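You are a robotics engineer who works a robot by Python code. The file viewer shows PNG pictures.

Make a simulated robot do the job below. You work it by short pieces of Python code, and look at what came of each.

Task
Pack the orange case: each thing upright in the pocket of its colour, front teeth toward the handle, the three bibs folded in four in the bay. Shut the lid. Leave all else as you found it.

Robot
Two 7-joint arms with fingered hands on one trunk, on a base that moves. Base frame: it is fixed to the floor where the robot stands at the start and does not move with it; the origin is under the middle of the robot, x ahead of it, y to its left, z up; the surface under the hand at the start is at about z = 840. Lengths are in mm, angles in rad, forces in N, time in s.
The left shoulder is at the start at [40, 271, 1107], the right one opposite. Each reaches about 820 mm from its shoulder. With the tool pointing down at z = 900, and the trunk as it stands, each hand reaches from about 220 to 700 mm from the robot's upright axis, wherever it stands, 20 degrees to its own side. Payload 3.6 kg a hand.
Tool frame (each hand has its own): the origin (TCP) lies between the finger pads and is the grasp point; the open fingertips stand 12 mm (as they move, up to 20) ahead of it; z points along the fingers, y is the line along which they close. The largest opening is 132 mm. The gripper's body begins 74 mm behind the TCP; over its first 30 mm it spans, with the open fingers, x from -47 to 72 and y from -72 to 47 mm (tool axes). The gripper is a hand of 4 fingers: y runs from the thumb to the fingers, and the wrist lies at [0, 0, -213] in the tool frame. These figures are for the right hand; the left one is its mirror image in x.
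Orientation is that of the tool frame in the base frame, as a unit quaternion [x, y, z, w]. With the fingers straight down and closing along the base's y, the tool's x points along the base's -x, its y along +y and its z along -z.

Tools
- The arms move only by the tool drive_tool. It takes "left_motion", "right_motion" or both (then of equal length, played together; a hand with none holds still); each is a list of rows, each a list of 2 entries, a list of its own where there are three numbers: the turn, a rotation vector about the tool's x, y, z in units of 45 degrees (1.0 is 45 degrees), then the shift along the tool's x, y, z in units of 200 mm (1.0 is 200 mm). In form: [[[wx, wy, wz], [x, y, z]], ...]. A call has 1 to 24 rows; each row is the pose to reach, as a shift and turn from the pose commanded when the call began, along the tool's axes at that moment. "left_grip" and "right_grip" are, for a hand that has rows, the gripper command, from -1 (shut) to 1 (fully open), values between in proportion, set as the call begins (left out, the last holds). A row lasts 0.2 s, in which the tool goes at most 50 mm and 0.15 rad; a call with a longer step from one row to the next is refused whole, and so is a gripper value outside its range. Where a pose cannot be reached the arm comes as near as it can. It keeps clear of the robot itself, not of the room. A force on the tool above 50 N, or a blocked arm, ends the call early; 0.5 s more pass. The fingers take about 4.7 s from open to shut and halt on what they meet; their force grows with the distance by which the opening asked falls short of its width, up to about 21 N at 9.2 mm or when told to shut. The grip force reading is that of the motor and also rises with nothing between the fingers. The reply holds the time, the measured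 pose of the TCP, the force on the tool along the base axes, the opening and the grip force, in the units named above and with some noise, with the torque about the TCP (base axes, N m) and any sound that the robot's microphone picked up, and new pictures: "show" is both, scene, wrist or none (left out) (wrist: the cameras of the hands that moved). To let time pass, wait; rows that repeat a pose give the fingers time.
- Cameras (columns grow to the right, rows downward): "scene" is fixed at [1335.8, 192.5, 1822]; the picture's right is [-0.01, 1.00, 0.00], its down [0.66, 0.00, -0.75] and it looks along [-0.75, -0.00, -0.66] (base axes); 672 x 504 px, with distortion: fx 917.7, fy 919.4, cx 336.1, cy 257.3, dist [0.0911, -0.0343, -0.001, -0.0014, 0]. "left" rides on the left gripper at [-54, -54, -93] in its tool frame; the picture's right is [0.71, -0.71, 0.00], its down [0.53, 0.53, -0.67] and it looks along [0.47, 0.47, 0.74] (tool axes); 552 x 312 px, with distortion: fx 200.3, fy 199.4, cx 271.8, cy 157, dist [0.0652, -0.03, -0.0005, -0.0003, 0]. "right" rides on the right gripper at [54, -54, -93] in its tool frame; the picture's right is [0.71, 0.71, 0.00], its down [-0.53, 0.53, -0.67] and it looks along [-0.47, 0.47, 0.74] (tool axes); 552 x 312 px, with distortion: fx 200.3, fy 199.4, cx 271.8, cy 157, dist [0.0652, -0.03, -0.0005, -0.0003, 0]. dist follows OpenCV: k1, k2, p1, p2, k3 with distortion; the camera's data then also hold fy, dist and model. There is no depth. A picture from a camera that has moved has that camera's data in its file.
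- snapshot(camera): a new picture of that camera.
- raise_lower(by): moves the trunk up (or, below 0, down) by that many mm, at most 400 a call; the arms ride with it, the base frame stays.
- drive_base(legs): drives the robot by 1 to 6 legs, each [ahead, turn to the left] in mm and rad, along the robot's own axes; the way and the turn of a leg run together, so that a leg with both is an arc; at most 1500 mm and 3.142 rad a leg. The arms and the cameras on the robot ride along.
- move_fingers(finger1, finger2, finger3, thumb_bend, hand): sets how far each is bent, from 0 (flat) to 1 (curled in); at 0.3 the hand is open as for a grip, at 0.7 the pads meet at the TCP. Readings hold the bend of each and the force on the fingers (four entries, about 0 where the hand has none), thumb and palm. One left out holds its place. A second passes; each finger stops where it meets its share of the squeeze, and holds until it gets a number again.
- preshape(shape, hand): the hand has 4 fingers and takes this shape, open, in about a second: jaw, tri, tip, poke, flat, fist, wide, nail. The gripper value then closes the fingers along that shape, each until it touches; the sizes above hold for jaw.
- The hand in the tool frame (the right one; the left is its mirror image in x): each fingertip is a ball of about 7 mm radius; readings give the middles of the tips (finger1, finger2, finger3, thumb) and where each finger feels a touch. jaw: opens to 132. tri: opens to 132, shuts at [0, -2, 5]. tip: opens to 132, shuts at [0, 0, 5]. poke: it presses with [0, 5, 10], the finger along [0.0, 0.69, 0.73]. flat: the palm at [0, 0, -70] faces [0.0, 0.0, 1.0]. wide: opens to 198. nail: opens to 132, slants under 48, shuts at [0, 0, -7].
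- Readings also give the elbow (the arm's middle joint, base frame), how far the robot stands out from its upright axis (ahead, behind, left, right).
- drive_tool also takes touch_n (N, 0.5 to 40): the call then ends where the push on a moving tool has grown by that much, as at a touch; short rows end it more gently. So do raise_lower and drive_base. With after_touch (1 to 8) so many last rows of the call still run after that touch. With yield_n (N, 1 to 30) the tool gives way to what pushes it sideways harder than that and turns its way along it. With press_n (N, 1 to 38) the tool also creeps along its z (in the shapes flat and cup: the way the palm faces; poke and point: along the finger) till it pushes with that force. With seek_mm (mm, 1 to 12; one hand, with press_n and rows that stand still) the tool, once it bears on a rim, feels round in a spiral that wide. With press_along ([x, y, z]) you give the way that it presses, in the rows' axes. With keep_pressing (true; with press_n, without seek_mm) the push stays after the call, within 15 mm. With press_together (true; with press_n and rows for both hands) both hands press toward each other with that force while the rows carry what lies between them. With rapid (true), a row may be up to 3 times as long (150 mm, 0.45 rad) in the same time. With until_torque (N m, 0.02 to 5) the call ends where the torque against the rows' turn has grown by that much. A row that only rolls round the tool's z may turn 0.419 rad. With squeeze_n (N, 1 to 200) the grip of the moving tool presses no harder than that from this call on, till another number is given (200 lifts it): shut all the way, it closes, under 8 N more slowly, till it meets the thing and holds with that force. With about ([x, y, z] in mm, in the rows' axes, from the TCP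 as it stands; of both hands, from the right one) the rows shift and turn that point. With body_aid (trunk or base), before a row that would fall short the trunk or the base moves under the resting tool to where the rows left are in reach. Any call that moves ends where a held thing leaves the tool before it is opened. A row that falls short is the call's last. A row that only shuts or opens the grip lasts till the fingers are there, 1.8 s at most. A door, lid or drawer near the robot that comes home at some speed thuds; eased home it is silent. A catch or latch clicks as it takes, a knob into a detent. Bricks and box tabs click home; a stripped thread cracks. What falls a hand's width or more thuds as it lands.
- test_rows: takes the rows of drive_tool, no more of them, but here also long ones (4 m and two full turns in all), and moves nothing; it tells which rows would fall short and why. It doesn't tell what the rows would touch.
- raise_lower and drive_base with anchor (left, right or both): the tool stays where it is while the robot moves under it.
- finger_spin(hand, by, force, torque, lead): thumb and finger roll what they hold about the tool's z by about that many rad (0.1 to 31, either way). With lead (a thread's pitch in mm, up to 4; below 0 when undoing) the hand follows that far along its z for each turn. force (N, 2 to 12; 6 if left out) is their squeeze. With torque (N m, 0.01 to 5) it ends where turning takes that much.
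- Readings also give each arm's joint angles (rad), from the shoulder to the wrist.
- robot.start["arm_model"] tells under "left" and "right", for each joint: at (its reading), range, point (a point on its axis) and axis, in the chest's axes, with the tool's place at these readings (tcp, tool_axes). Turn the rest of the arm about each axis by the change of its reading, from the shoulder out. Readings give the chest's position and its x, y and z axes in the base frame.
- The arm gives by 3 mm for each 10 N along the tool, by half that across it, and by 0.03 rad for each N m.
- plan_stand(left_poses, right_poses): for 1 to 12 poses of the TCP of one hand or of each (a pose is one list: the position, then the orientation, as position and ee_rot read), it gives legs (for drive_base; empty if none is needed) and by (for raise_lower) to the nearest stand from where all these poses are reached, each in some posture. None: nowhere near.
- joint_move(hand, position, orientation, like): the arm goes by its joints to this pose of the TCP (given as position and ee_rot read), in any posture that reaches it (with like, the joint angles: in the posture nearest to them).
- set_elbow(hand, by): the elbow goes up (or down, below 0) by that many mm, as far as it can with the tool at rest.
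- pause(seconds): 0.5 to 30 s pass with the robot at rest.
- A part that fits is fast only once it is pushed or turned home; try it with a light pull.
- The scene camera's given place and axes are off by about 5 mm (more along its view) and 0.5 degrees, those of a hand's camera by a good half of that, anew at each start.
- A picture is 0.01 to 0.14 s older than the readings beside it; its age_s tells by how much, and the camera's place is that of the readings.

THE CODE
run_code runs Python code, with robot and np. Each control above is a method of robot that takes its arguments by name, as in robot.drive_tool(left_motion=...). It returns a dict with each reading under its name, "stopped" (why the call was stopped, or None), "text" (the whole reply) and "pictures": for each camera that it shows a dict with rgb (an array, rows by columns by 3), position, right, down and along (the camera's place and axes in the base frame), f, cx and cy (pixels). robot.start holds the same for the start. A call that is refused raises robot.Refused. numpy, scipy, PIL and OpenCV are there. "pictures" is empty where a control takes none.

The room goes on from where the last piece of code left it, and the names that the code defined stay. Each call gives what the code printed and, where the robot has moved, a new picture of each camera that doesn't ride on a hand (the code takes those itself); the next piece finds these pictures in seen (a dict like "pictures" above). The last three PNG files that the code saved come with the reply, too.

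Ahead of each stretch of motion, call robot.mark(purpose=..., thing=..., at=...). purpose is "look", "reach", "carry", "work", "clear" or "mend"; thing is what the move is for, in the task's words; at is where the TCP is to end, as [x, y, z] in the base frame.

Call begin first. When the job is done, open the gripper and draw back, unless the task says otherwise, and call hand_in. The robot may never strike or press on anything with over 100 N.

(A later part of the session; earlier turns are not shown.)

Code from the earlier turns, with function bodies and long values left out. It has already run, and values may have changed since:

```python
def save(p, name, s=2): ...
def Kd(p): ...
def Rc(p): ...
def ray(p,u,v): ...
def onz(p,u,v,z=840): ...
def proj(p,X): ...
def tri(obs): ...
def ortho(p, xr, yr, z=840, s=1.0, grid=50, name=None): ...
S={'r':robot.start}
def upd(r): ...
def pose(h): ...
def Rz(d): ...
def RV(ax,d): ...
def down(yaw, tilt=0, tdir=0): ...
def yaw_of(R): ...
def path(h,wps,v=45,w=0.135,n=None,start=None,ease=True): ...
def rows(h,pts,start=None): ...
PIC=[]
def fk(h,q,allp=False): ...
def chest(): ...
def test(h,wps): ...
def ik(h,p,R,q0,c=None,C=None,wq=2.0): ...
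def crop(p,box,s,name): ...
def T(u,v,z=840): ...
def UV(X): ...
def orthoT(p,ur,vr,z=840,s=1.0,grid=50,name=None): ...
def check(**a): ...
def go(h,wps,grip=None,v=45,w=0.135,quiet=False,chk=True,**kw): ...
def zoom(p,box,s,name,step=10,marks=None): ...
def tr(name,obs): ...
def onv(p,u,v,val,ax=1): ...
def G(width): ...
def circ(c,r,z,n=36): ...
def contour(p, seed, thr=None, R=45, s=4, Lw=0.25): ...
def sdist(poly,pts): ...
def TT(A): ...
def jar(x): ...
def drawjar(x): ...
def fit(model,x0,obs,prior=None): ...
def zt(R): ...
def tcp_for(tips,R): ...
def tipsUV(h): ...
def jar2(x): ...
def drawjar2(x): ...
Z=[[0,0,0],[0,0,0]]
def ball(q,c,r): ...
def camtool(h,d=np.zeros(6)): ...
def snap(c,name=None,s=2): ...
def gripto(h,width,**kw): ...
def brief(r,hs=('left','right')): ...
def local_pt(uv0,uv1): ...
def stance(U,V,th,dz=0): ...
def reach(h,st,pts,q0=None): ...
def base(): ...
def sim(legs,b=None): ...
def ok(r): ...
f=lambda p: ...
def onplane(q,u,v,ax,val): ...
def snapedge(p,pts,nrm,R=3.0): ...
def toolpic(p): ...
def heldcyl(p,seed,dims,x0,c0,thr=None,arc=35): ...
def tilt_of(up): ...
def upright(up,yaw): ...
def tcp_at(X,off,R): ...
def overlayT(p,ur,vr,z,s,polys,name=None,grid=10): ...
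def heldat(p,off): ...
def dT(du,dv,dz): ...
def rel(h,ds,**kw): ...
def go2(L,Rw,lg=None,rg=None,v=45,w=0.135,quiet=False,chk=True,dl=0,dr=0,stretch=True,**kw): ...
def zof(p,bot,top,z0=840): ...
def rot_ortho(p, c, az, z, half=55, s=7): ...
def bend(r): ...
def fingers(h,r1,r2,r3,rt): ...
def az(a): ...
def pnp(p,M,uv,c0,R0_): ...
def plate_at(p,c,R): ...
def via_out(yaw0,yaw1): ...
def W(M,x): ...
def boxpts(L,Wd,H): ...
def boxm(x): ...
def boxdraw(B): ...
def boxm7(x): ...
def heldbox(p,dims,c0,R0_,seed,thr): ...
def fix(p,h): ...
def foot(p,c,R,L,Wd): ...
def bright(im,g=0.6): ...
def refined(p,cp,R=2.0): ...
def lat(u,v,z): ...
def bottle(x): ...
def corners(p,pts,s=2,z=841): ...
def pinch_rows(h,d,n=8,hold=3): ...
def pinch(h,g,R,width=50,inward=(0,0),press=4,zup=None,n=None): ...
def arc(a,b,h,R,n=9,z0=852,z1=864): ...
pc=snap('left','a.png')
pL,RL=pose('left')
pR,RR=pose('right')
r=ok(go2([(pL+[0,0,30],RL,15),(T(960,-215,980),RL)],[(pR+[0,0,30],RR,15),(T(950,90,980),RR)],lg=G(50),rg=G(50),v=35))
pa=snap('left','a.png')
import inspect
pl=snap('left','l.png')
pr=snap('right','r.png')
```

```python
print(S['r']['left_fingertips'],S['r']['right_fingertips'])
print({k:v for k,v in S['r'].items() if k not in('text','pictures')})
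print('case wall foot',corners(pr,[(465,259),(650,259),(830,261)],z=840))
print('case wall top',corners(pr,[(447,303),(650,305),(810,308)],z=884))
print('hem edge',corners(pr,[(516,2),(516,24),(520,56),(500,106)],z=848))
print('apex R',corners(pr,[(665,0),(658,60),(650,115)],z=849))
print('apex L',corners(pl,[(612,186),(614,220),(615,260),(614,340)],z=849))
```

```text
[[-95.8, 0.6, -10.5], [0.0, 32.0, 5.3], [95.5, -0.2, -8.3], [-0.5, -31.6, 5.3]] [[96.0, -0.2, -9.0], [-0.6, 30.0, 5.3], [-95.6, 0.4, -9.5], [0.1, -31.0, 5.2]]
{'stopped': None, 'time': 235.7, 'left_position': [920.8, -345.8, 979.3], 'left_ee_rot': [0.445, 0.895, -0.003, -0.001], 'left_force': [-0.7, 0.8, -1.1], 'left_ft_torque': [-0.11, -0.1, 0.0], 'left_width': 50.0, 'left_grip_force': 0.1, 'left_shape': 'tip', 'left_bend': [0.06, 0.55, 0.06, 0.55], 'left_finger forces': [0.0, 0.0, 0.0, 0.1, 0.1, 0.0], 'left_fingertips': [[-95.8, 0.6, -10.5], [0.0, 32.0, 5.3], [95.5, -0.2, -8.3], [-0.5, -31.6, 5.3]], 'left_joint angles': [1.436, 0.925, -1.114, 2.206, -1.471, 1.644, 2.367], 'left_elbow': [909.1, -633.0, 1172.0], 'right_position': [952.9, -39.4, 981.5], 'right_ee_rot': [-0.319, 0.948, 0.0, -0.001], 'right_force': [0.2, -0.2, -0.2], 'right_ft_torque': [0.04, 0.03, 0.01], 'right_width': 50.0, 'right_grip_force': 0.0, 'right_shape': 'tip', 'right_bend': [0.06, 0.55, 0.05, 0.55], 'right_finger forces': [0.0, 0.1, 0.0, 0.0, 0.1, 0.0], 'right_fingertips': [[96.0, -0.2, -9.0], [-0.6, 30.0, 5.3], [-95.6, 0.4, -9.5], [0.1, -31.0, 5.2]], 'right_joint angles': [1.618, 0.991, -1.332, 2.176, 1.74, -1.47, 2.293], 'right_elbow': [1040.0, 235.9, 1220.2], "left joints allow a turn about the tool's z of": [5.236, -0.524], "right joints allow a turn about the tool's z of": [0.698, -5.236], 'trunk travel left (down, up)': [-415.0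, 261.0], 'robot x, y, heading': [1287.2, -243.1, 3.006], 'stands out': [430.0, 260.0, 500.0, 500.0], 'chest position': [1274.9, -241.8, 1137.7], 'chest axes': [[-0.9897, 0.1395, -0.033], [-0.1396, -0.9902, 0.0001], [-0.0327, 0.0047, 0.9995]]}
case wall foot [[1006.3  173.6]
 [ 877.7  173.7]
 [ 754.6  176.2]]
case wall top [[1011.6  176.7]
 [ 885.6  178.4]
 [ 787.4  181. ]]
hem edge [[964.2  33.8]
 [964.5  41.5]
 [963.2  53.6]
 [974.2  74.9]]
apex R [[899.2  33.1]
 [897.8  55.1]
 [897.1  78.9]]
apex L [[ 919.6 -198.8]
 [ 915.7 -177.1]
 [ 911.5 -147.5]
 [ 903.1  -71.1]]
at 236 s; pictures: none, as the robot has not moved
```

```python
RL1=down(266.3); RR1=down(86.3)
robot.mark(purpose='mend',thing='blue bib',at=T(908,58,852).tolist())
r=go2([(T(928,-176,900),RL1,30),(T(925,-172,860),RL1,14)],[(T(910,58,900),RR1,30),(T(908,58,860),RR1,14)],lg=G(56),rg=G(56)); ok(r)
pl=snap('left','l.png'); pr=snap('right','r.png')
print(tipsUV('left').round(0),tipsUV('right').round(0))
```

```text
t 238.8 stopped: None | base [1287.2, -243.1, 3.006]
  left uv [ 924.1 -172.5  860.6] yaw -93.6 lean 0.4 F [-0.8, 0.7, -0.7] w 55.9 ff [0.0, 0.0, 0.1, 0.0, 0.0, 0.1] q [1.29, 0.7, -1.31, 1.97, -1.77, 1.51, 1.59]
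  right uv [907.9  58.1 859.3] yaw 86.4 lean 0.2 F [0.0, -0.4, 0.0] w 55.5 ff [0.1, 0.0, 0.1, 0.0, 0.0, 0.0] q [1.43, 0.76, -1.47, 1.93, 1.46, -1.35, 1.39]
pic 109 left cam uv [ 871.  -236.4  953.8]
pic 110 right cam uv [967.9  10.8 952.1]
[[ 932. -268.  872.]
 [ 959. -170.  855.]
 [ 917.  -77.  868.]
 [ 890. -176.  856.]] [[915. -38. 868.]
 [874.  55. 854.]
 [900. 153. 869.]
 [943.  60. 854.]]
at 239 s; pictures: scene, l.png, r.png
```

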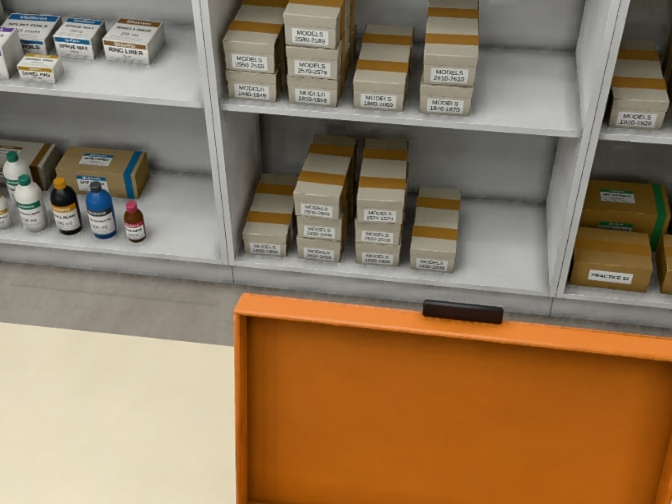

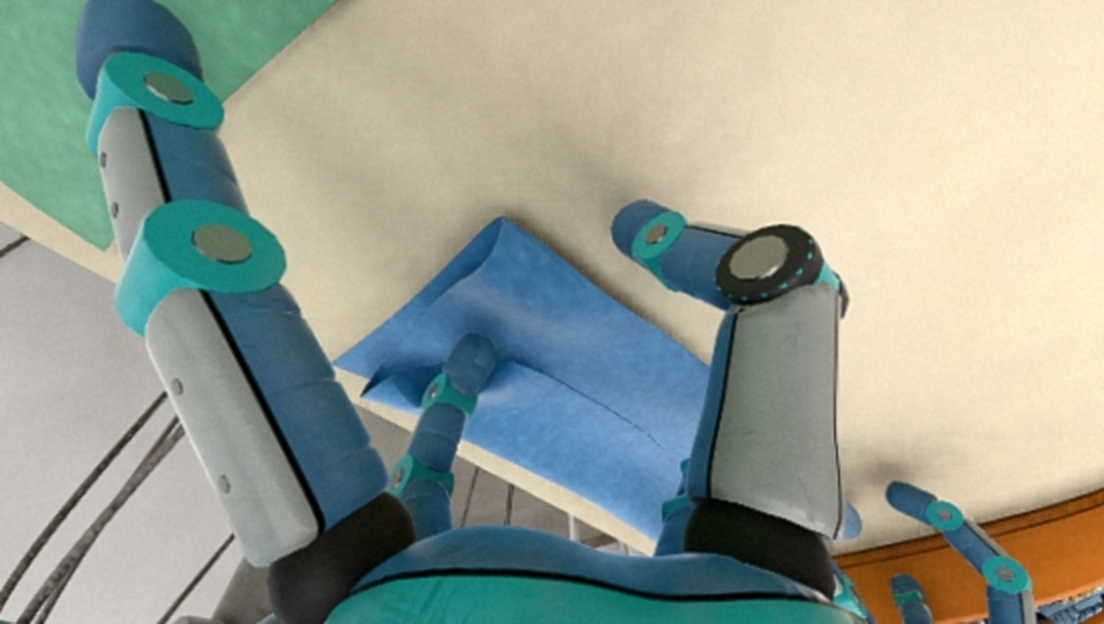

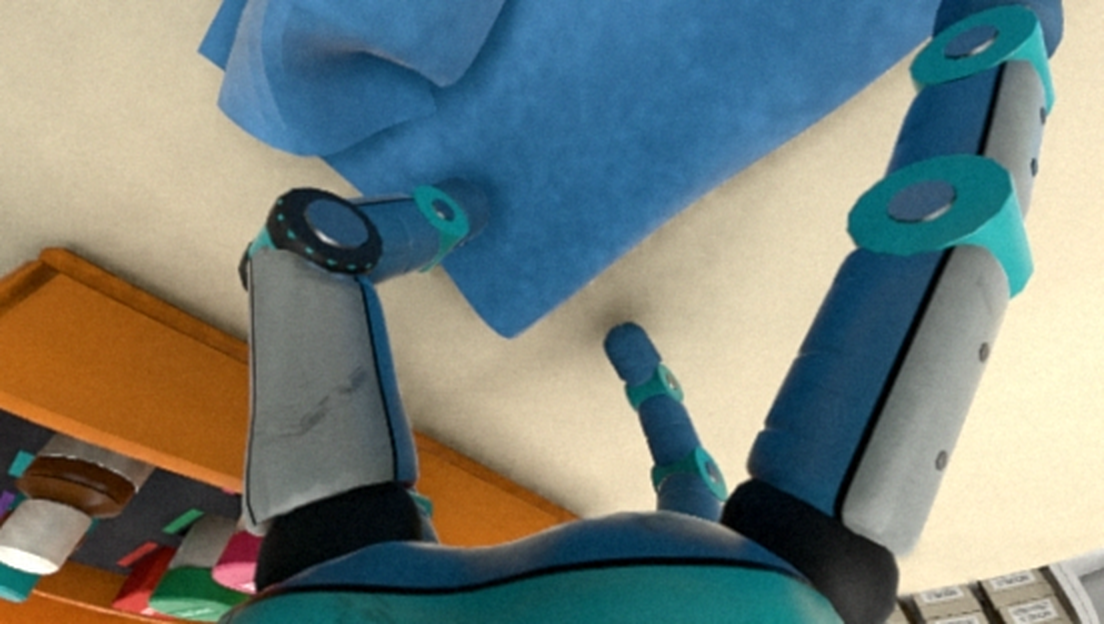

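```python
def pinch2(dl,dr,press=3,n=10,nz=3):
    r=upd(robot.drive_tool(left_motion=[Z]*nz,right_motion=[Z]*nz,press_n=press)); brief(r)
    r=upd(robot.drive_tool(left_motion=pinch_rows('left',dl,n),right_motion=pinch_rows('right',dr,n),left_grip=-1,right_grip=-1,press_n=press)); brief(r)
    print('grip',r['left_grip_force'],r['right_grip_force']); return r
r=pinch2((-12,-1),(-12,-1),press=3)
pl=snap('left','l.png'); pr=snap('right','r.png')
```

```text
t 239.9 stopped: None | base [1287.2, -243.1, 3.006]
  left uv [ 924.8 -172.9  856.9] yaw -93.6 lean 0.5 F [-1.0, 1.1, -0.4] w 55.9 ff [0.0, 0.0, 0.1, 0.0, 0.0, 0.0] q [1.28, 0.7, -1.31, 1.97, -1.78, 1.51, 1.59]
  right uv [908.2  58.7 856.1] yaw 86.4 lean 0.2 F [0.0, -0.4, 0.1] w 55.5 ff [0.0, 0.0, 0.1, 0.0, 0.1, 0.1] q [1.42, 0.76, -1.48, 1.93, 1.45, -1.34, 1.39]
t 243.0 stopped: None | base [1287.2, -243.1, 3.006]
  left uv [ 913.  -173.7  855. ] yaw -93.6 lean 0.5 F [-0.7, 0.7, 0.7] w 0.0 ff [0.0, 0.0, 0.1, 0.0, 0.0, 0.0] q [1.28, 0.7, -1.31, 1.92, -1.78, 1.5, 1.55]
  right uv [895.9  56.7 854.8] yaw 86.5 lean 0.1 F [-0.5, -0.3, 3.3] w 0.0 ff [0.1, 1.8, 0.0, 0.0, 0.0, 0.0] q [1.42, 0.74, -1.47, 1.88, 1.46, -1.34, 1.35]
grip 21.5 21.2
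pic 111 left cam uv [ 859.8 -237.6  948. ]
pic 112 right cam uv [955.6   9.6 947.4]
at 244 s; pictures: scene, l.png, r.png
```

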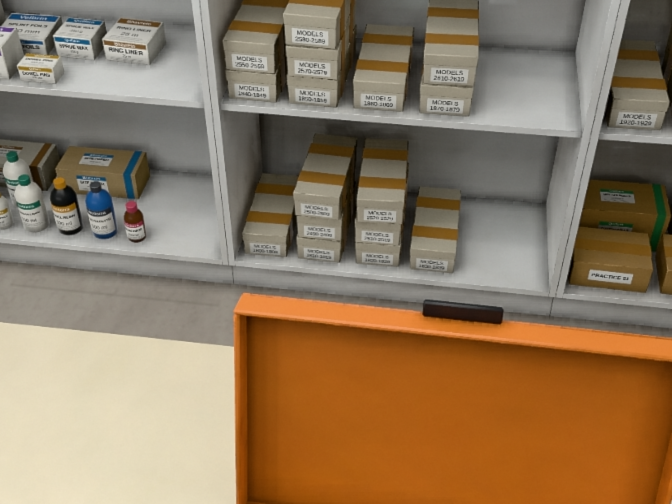

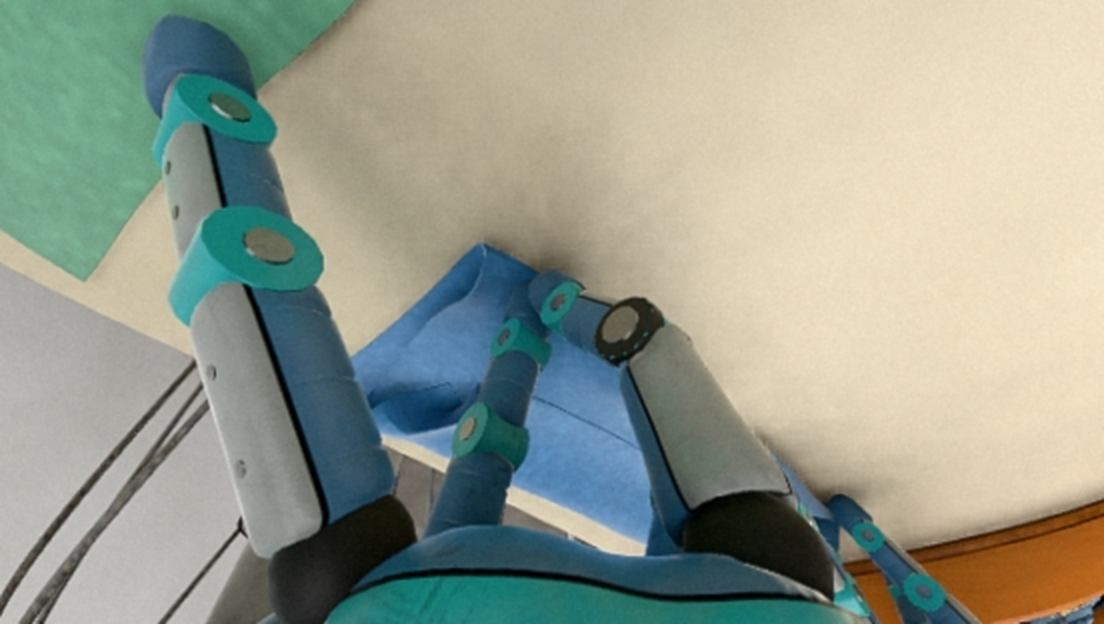

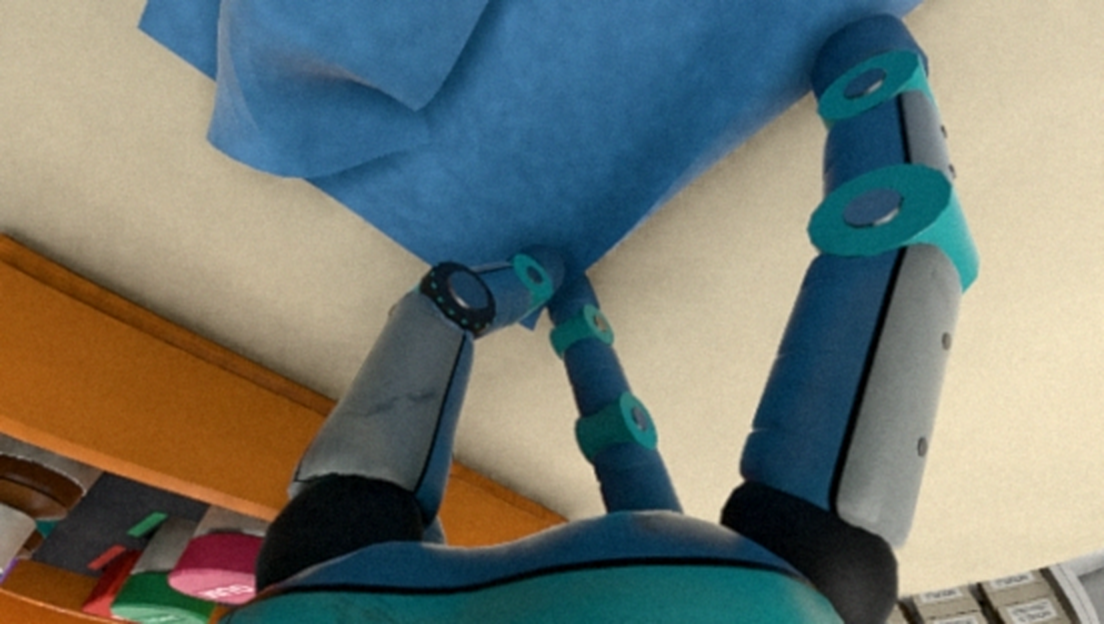

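```python
print('static R',corners(PIC[110],[(198,52)]),corners(pr,[(139,28)]))
print('hem tip R',corners(PIC[110],[(447,87)],z=852),corners(pr,[(420,110)],z=852))
robot.mark(purpose='mend',thing='blue bib',at=T(960,55,1000).tolist())
r=go2([(T(918,-172,885),RL1,14),(T(945,-168,955),RL1,24),(T(976,-166,1000),RL1,24)],[(T(901,56,885),RR1,14),(T(928,57,955),RR1,24),(T(959,59,1000),RR1,24)]); ok(r)
print('grip',r['left_grip_force'],r['right_grip_force'])
pl=snap('left','l.png'); pr=snap('right','r.png')
```

```text
static R [[1005.4   83.1]] [[1001.3   83.5]]
hem tip R [[964.6  41.6]] [[953.2  46.7]]
t 246.0 stopped: None | base [1287.2, -243.1, 3.006]
  left uv [ 975.4 -167.   998.8] yaw -94.1 lean 0.2 F [-0.6, 0.8, -0.7] w 0.0 ff [0.1, 0.0, 0.1, 0.1, 0.0, 0.1] q [1.51, 0.77, -1.09, 2.17, -1.44, 1.68, 1.78]
  right uv [959.6  60.  998.8] yaw 86.0 lean 0.0 F [0.0, -0.3, -0.3] w 0.0 ff [0.0, 0.0, 0.0, 0.1, 0.0, 0.0] q [1.65, 0.89, -1.28, 2.15, 1.78, -1.52, 1.53]
grip 3.1 21.1
pic 113 left cam uv [ 921.2 -231.8 1091.4]
pic 114 right cam uv [1018.3   12.  1091.9]
at 247 s; pictures: scene, l.png, r.png
```

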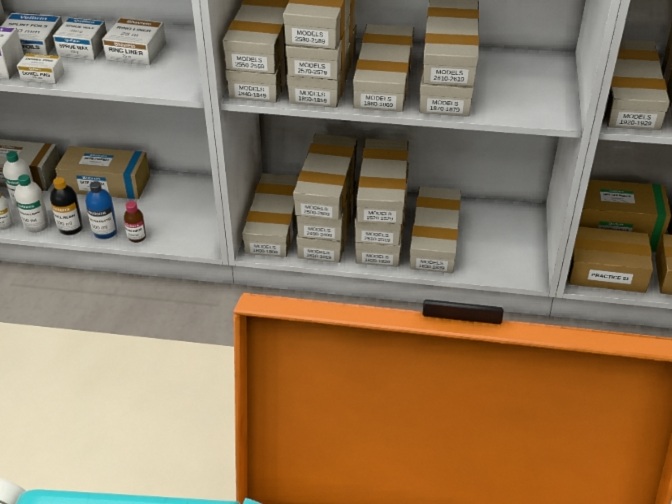

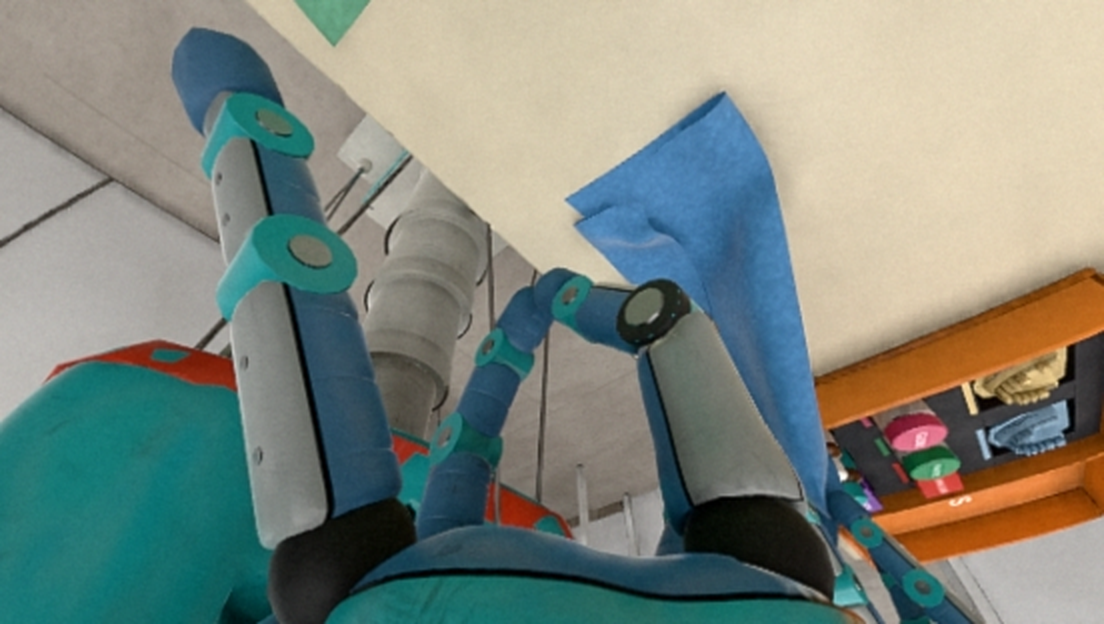

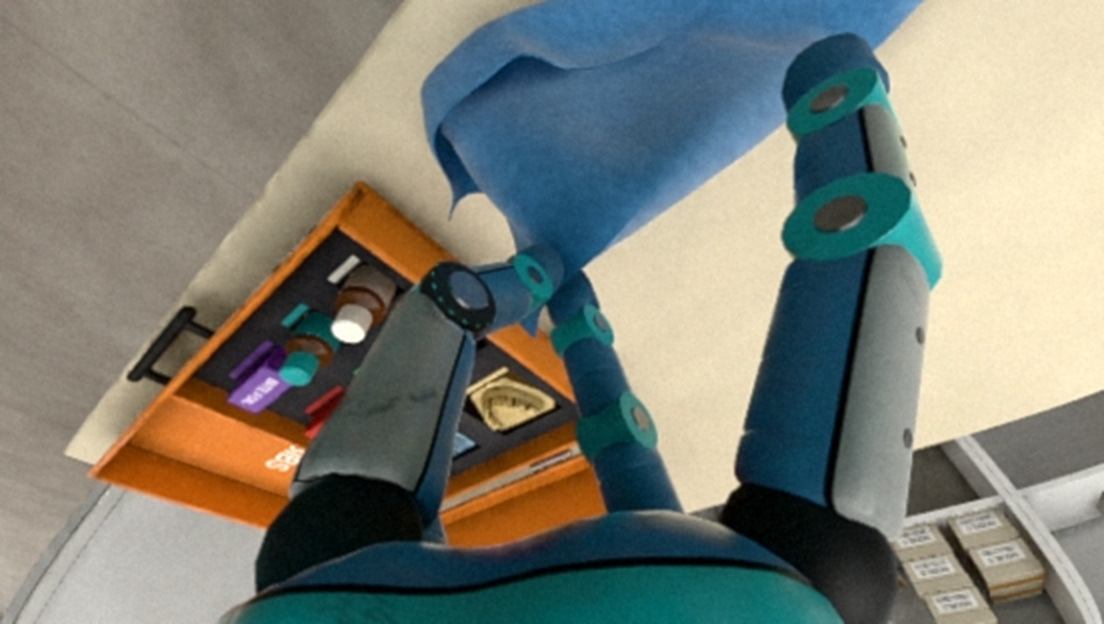

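```python
print('static',corners(pl,[(566,200)]),'apex',corners(pl,[(724,92),(750,130),(771,168),(785,230)],z=849))
print('hem',corners(pl,[(576,225),(605,212),(640,205),(672,238)],z=852))
zoom(pl,(270,35,430,270),4,'a.png')
orthoT(pl,(840,1060),(-240,60),846,3,20,'c.png')
```

```text
static [[ 991.3 -127.7]] apex [[ 887.2 -122.9]
 [ 884.4  -94.7]
 [ 883.7  -64.7]
 [ 892.4  -15.6]]
hem [[ 994.4 -113.9]
 [ 974.4 -108.9]
 [ 954.7  -98.1]
 [ 951.5  -62.5]]
at 247 s; pictures: a.png, c.png
```

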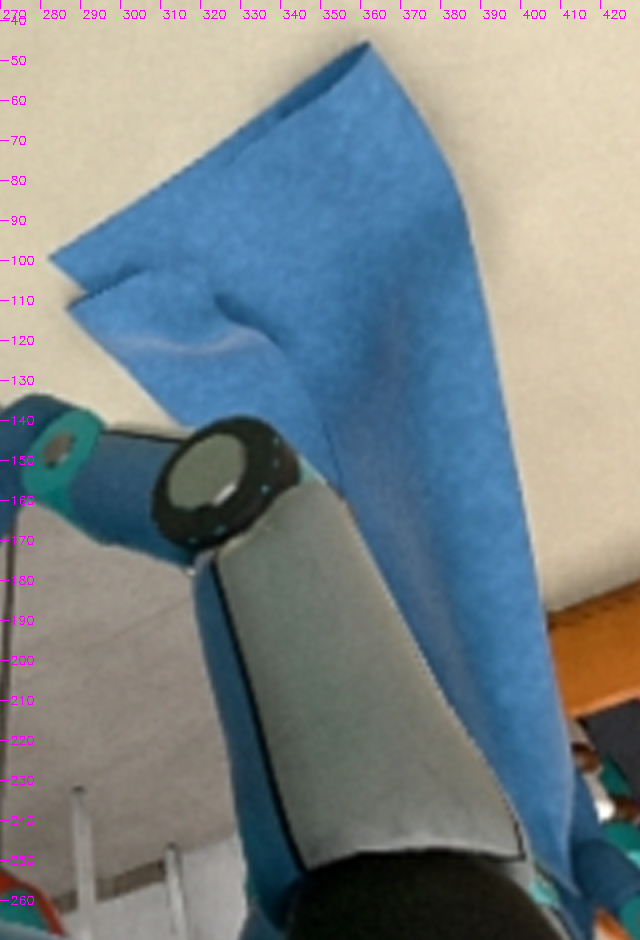

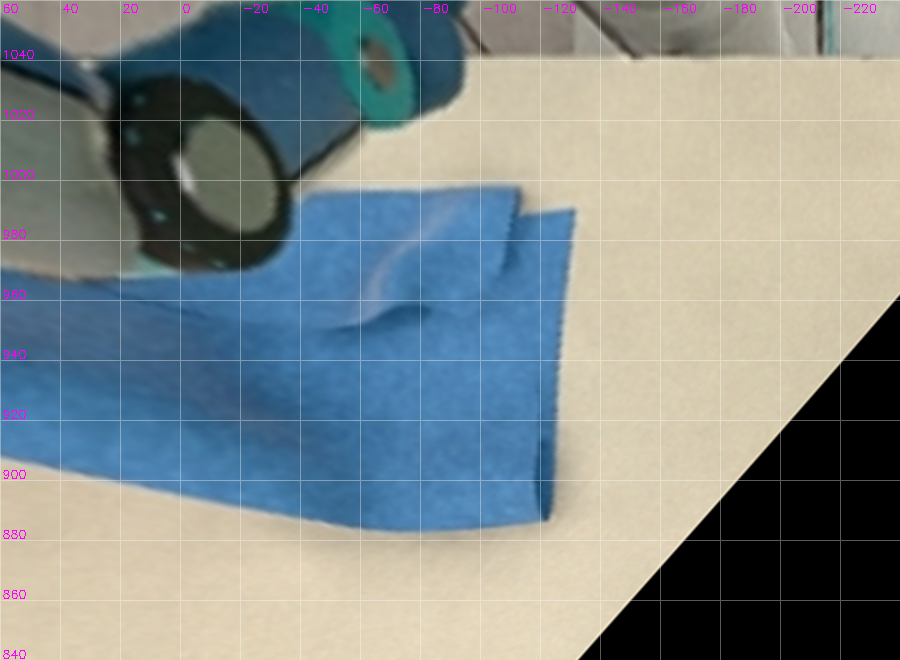

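```python
robot.mark(purpose='mend',thing='blue bib',at=T(888,-100,852).tolist())
RL1=down(262.1)
r=go2([(T(915,-112,900),RL1,26),(T(903,-100,872),RL1,14),(T(903,-100,856),RL1,8)],[(T(925,92,945),RR1,14)],lg=G(56)); ok(r)
if abs(S['r']['left_width']-56)>5: gripto('left',56)
r=upd(robot.drive_tool(left_motion=[Z]*6,press_n=4)); brief(r,('left',))
pl=snap('left','l.png')
```

```text
t 249.4 stopped: None | base [1287.2, -243.1, 3.006]
  left uv [903.5 -99.8 856. ] yaw -97.5 lean 0.3 F [-0.5, 0.5, -0.5] w 56.2 ff [0.0, 0.0, 0.0, 0.1, 0.0, 0.0] q [1.36, 0.48, -1.32, 1.72, -1.76, 1.5, 1.51]
  right uv [924.4  91.9 944.9] yaw 86.4 lean 0.2 F [0.0, -0.4, -0.2] w 0.0 ff [0.1, 0.0, 0.1, 0.1, 0.1, 0.0] q [1.52, 0.94, -1.35, 2.08, 1.64, -1.46, 1.37]
t 250.8 stopped: None | base [1287.2, -243.1, 3.006]
  left uv [ 903.6 -100.3  850.9] yaw -97.7 lean 0.5 F [-0.3, -0.1, 4.5] w 56.6 ff [0.0, 0.0, 0.1, 0.1, 0.0, 0.0] q [1.35, 0.48, -1.33, 1.72, -1.77, 1.49, 1.5]
pic 115 left cam uv [ 845.2 -161.4  943. ]
at 251 s; pictures: scene, l.png
```

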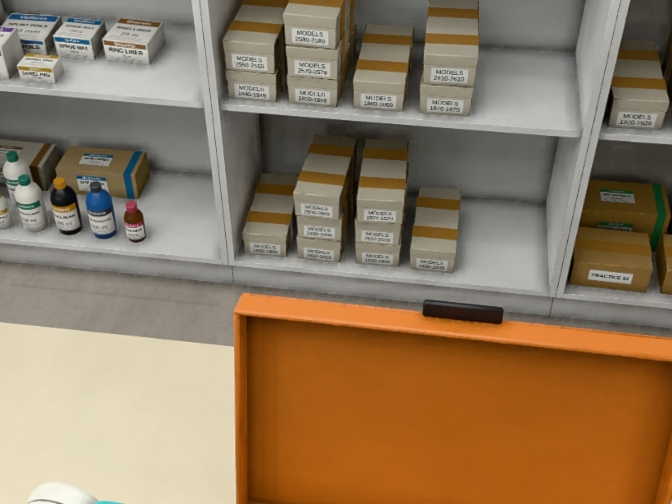

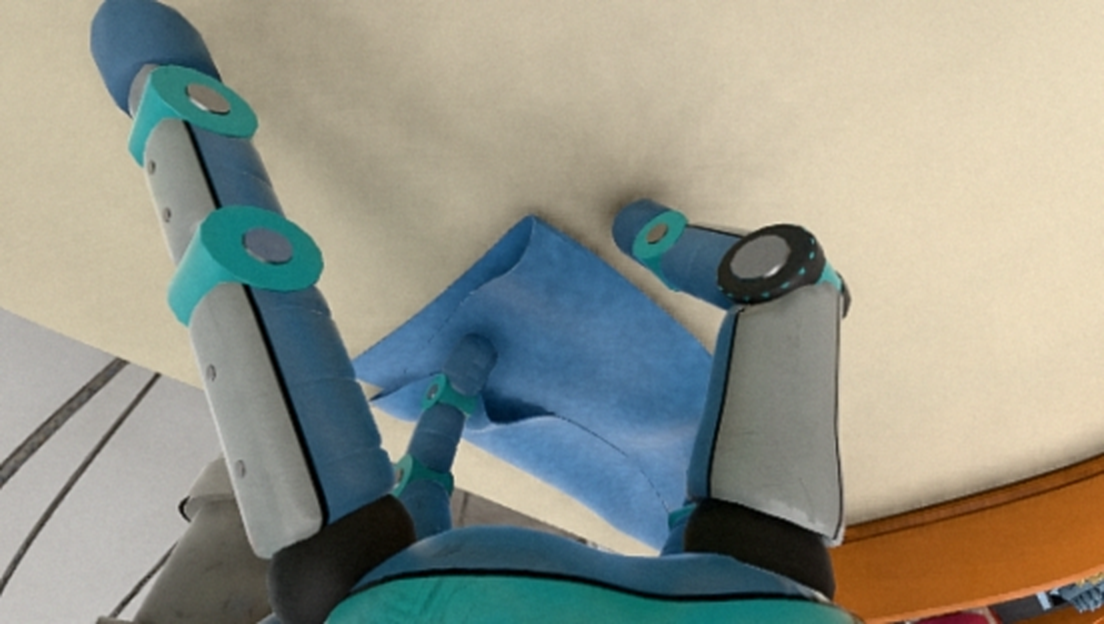

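```python
r=upd(robot.drive_tool(left_motion=pinch_rows('left',(-10,0),10),left_grip=-1,press_n=4)); brief(r,('left',)); print(r['left_grip_force'],r['right_grip_force'])
pl=snap('left','l.png'); pr=snap('right','r.png')
```

```text
t 253.9 stopped: None | base [1287.2, -243.1, 3.006]
  left uv [893.5 -99.9 849.5] yaw -97.5 lean 0.2 F [-0.7, 1.0, 1.4] w 6.7 ff [0.0, 0.0, 0.0, 0.0, 0.0, 0.0] q [1.35, 0.47, -1.33, 1.68, -1.77, 1.49, 1.47]
21.4 21.3
pic 116 left cam uv [ 835.6 -160.9  941.9]
pic 117 right cam uv [ 984.    44.5 1038. ]
at 255 s; pictures: scene, l.png, r.png
```

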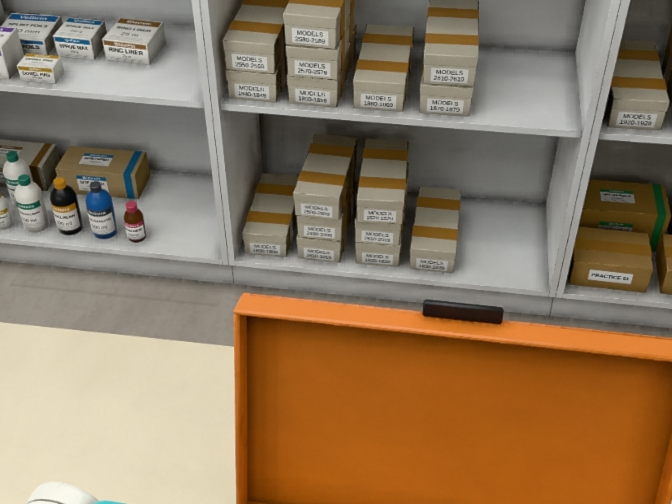

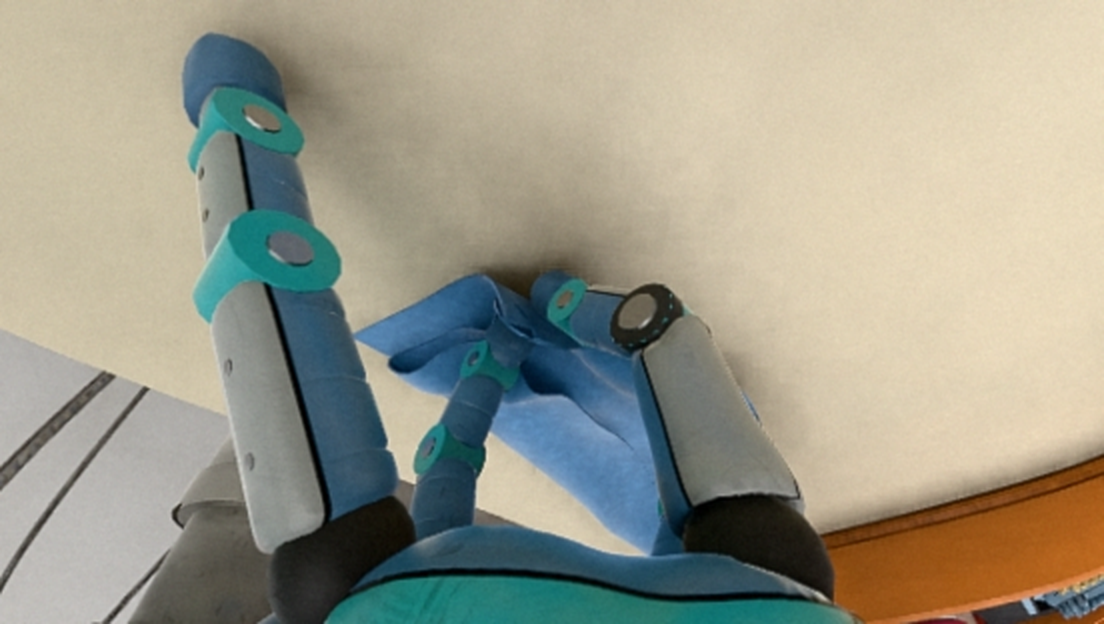

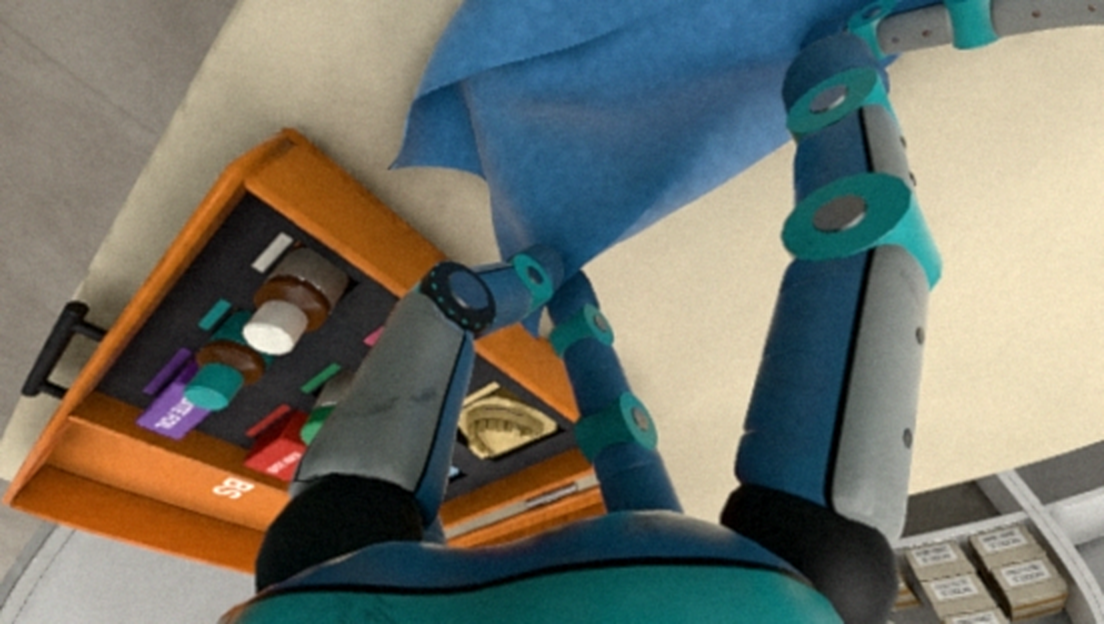

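```python
robot.mark(purpose='mend',thing='blue bib',at=T(960,60,1010).tolist())
RR1=down(82.1)
r=go2([(T(897,-110,890),RL1,16),(T(925,-140,955),RL1,26),(T(960,-162,1015),RL1,26)],[(T(935,78,975),RR1,14),(T(960,60,1015),RR1,14)]); ok(r)
print('grip',r['left_grip_force'],r['right_grip_force'])
pl=snap('left','l.png'); pr=snap('right','r.png')
```

```text
t 257.2 stopped: None | base [1287.2, -243.1, 3.006]
  left uv [ 959.8 -162.6 1014.7] yaw -98.0 lean 0.1 F [-0.7, 0.8, -0.9] w 6.7 ff [0.0, 0.0, 0.0, 0.0, 0.0, 0.0] q [1.54, 0.76, -1.07, 2.09, -1.41, 1.71, 1.66]
  right uv [ 960.1   59.7 1014.9] yaw 82.1 lean 0.2 F [0.0, -0.4, -0.3] w 0.0 ff [0.1, 0.0, 0.0, 0.0, 0.1, 0.0] q [1.67, 0.9, -1.24, 2.14, 1.81, -1.54, 1.59]
grip 21.7 21.2
pic 118 left cam uv [ 901.9 -222.7 1107.6]
pic 119 right cam uv [1016.2    8.2 1107.9]
at 258 s; pictures: scene, l.png, r.png
```

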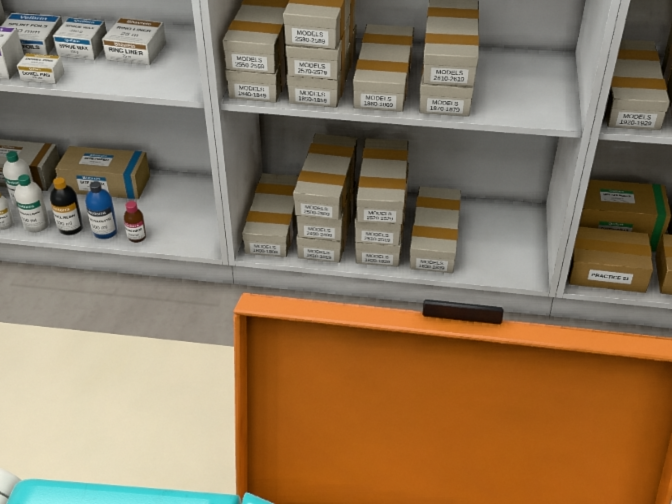

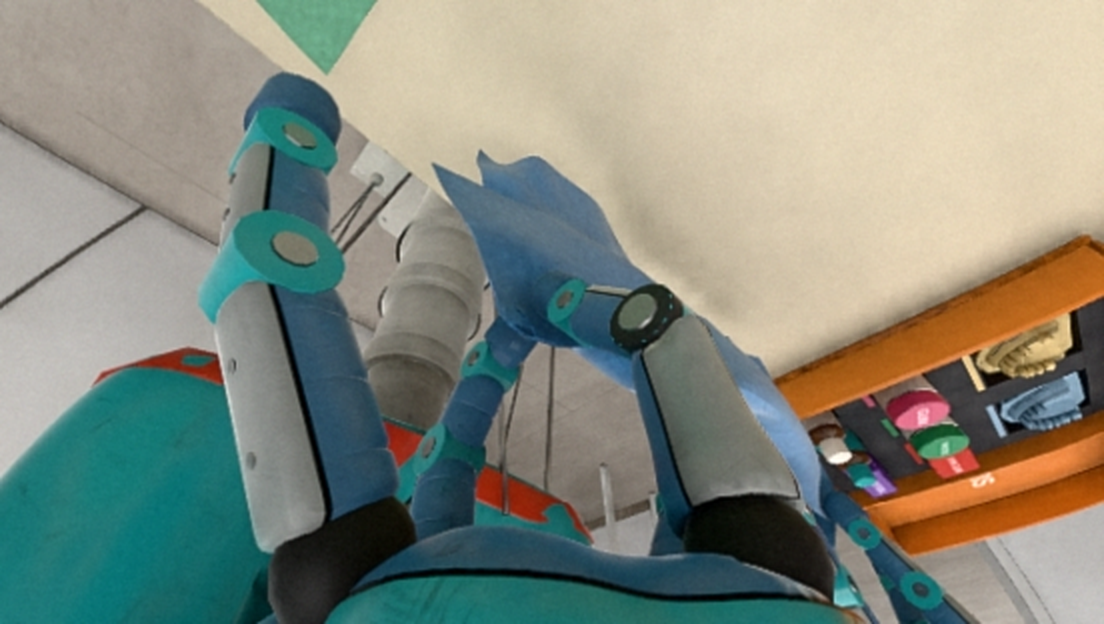

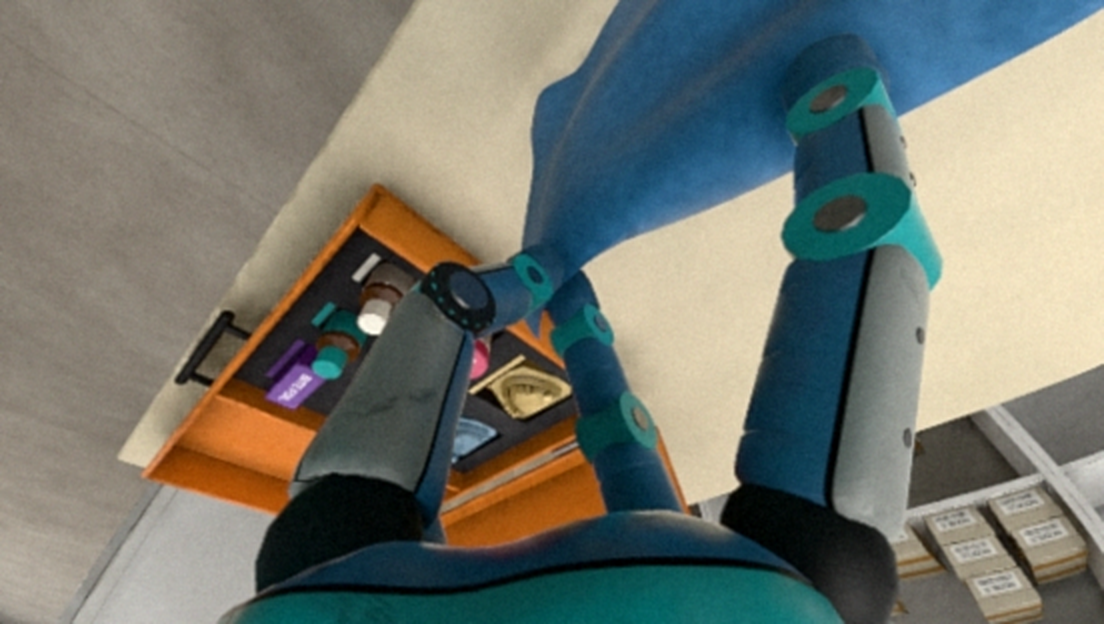

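```python
robot.mark(purpose='mend',thing='blue bib',at=T(790,52,864).tolist())
prof=[(930,997,20),(872,938,20),(828,888,18),(790,864,12)]
r=go2([(T(u,-170,z),RL1,s) for u,z,s in prof],[(T(u,54,z),RR1,s) for u,z,s in prof]); ok(r)
print('grip',r['left_grip_force'],r['right_grip_force'])
pl=snap('left','l.png'); pr=snap('right','r.png')
```

```text
t 261.2 stopped: None | base [1287.2, -243.1, 3.006]
  left uv [ 789.4 -169.2  863.5] yaw -98.1 lean 0.2 F [-0.8, 0.7, -0.7] w 6.7 ff [0.1, 0.0, 0.0, 0.0, 0.0, 0.0] q [1.36, 0.56, -1.26, 1.37, -1.71, 1.49, 1.07]
  right uv [789.5  54.6 862.8] yaw 82.1 lean 0.2 F [0.0, -0.5, -0.1] w 0.0 ff [0.0, 0.1, 0.0, 0.0, 0.0, 0.0] q [1.45, 0.61, -1.42, 1.39, 1.55, -1.38, 1.06]
grip 21.1 21.3
pic 120 left cam uv [ 731.2 -229.8  956.1]
pic 121 right cam uv [845.3   2.8 955.9]
at 261 s; pictures: scene, l.png, r.png
```

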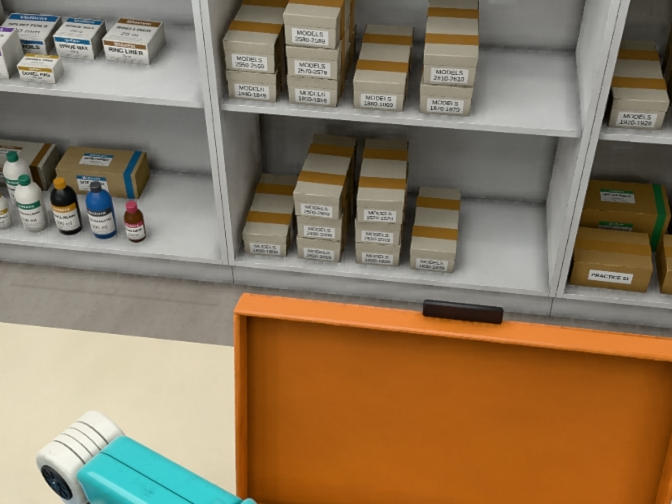

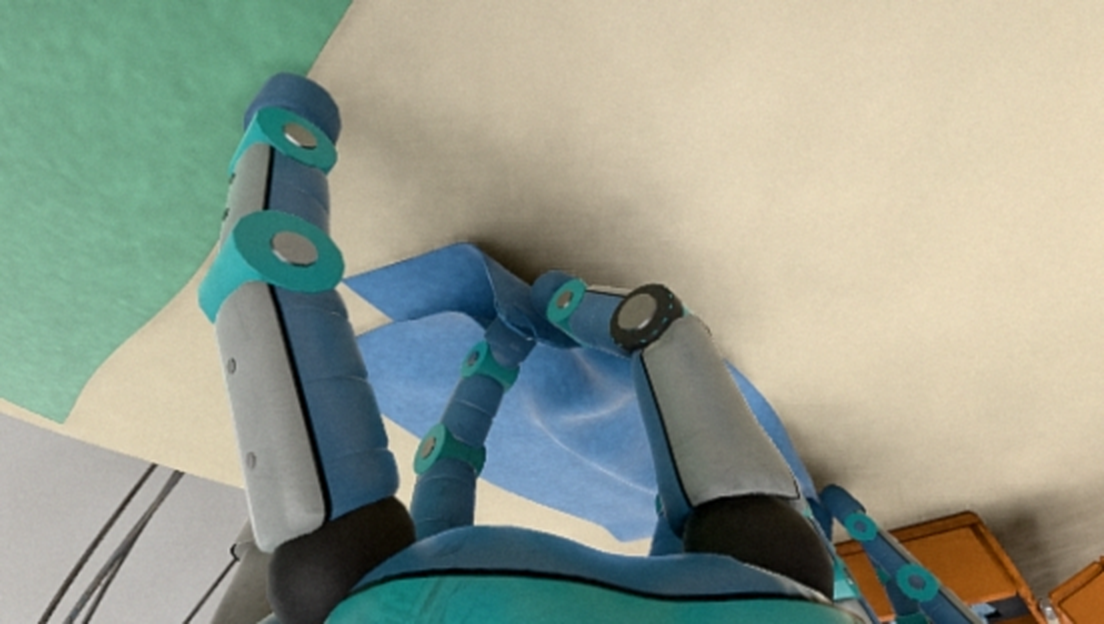

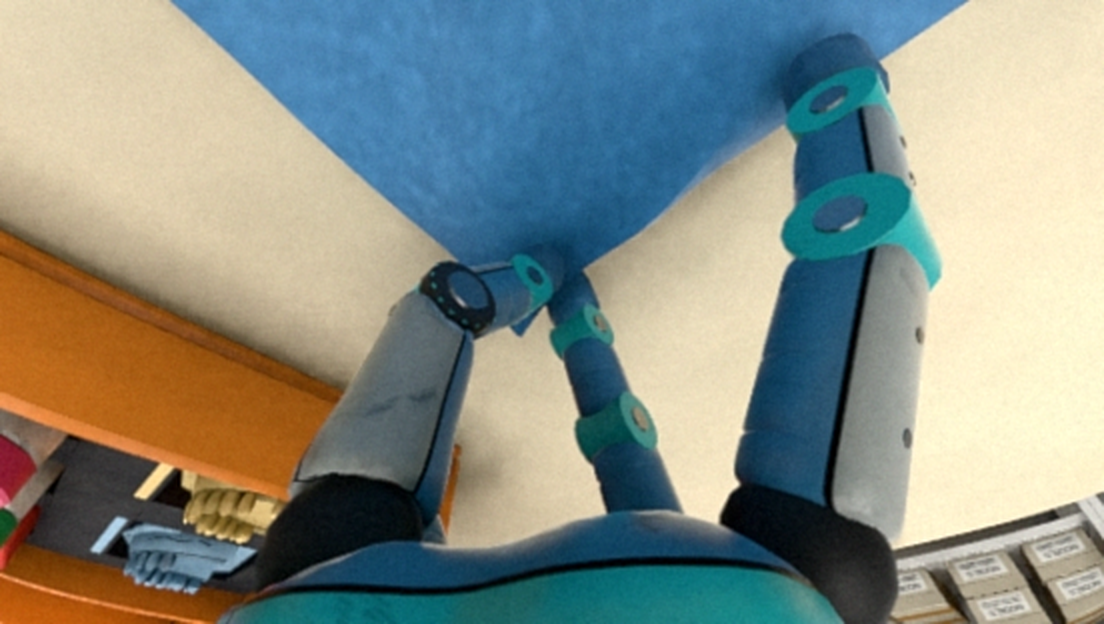

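```python
robot.mark(purpose='clear',thing='blue bib',at=T(880,60,970).tolist())
r=upd(robot.drive_tool(left_motion=[Z],right_motion=[Z],left_grip=G(50),right_grip=G(50))); ok(r)
r=go2([(T(788,-170,895),RL1,14),(T(850,-180,975),RL1,30)],[(T(788,54,895),RR1,14),(T(850,70,975),RR1,30)]); ok(r)
pl=snap('left','l.png'); pr=snap('right','r.png')
orthoT(pl,(720,1020),(-240,140),843,2.5,20,'c.png')
```

```text
t 264.4 stopped: None | base [1287.2, -243.0, 3.006]
  left uv [ 850.  -180.3  975.4] yaw -98.0 lean 0.3 F [-0.6, 1.1, -0.9] w 51.4 ff [0.1, 0.0, 0.0, 0.0, 0.1, 0.0] q [1.47, 0.72, -1.15, 1.71, -1.55, 1.67, 1.28]
  right uv [849.5  70.5 976.1] yaw 82.0 lean 0.4 F [0.1, -0.1, -0.1] w 49.2 ff [0.1, 0.1, 0.1, 0.0, 0.0, 0.0] q [1.58, 0.82, -1.31, 1.74, 1.69, -1.52, 1.24]
pic 122 left cam uv [ 791.4 -240.3 1067.9]
pic 123 right cam uv [ 905.3   19.5 1069.3]
at 264 s; pictures: scene, l.png, r.png, c.png
```

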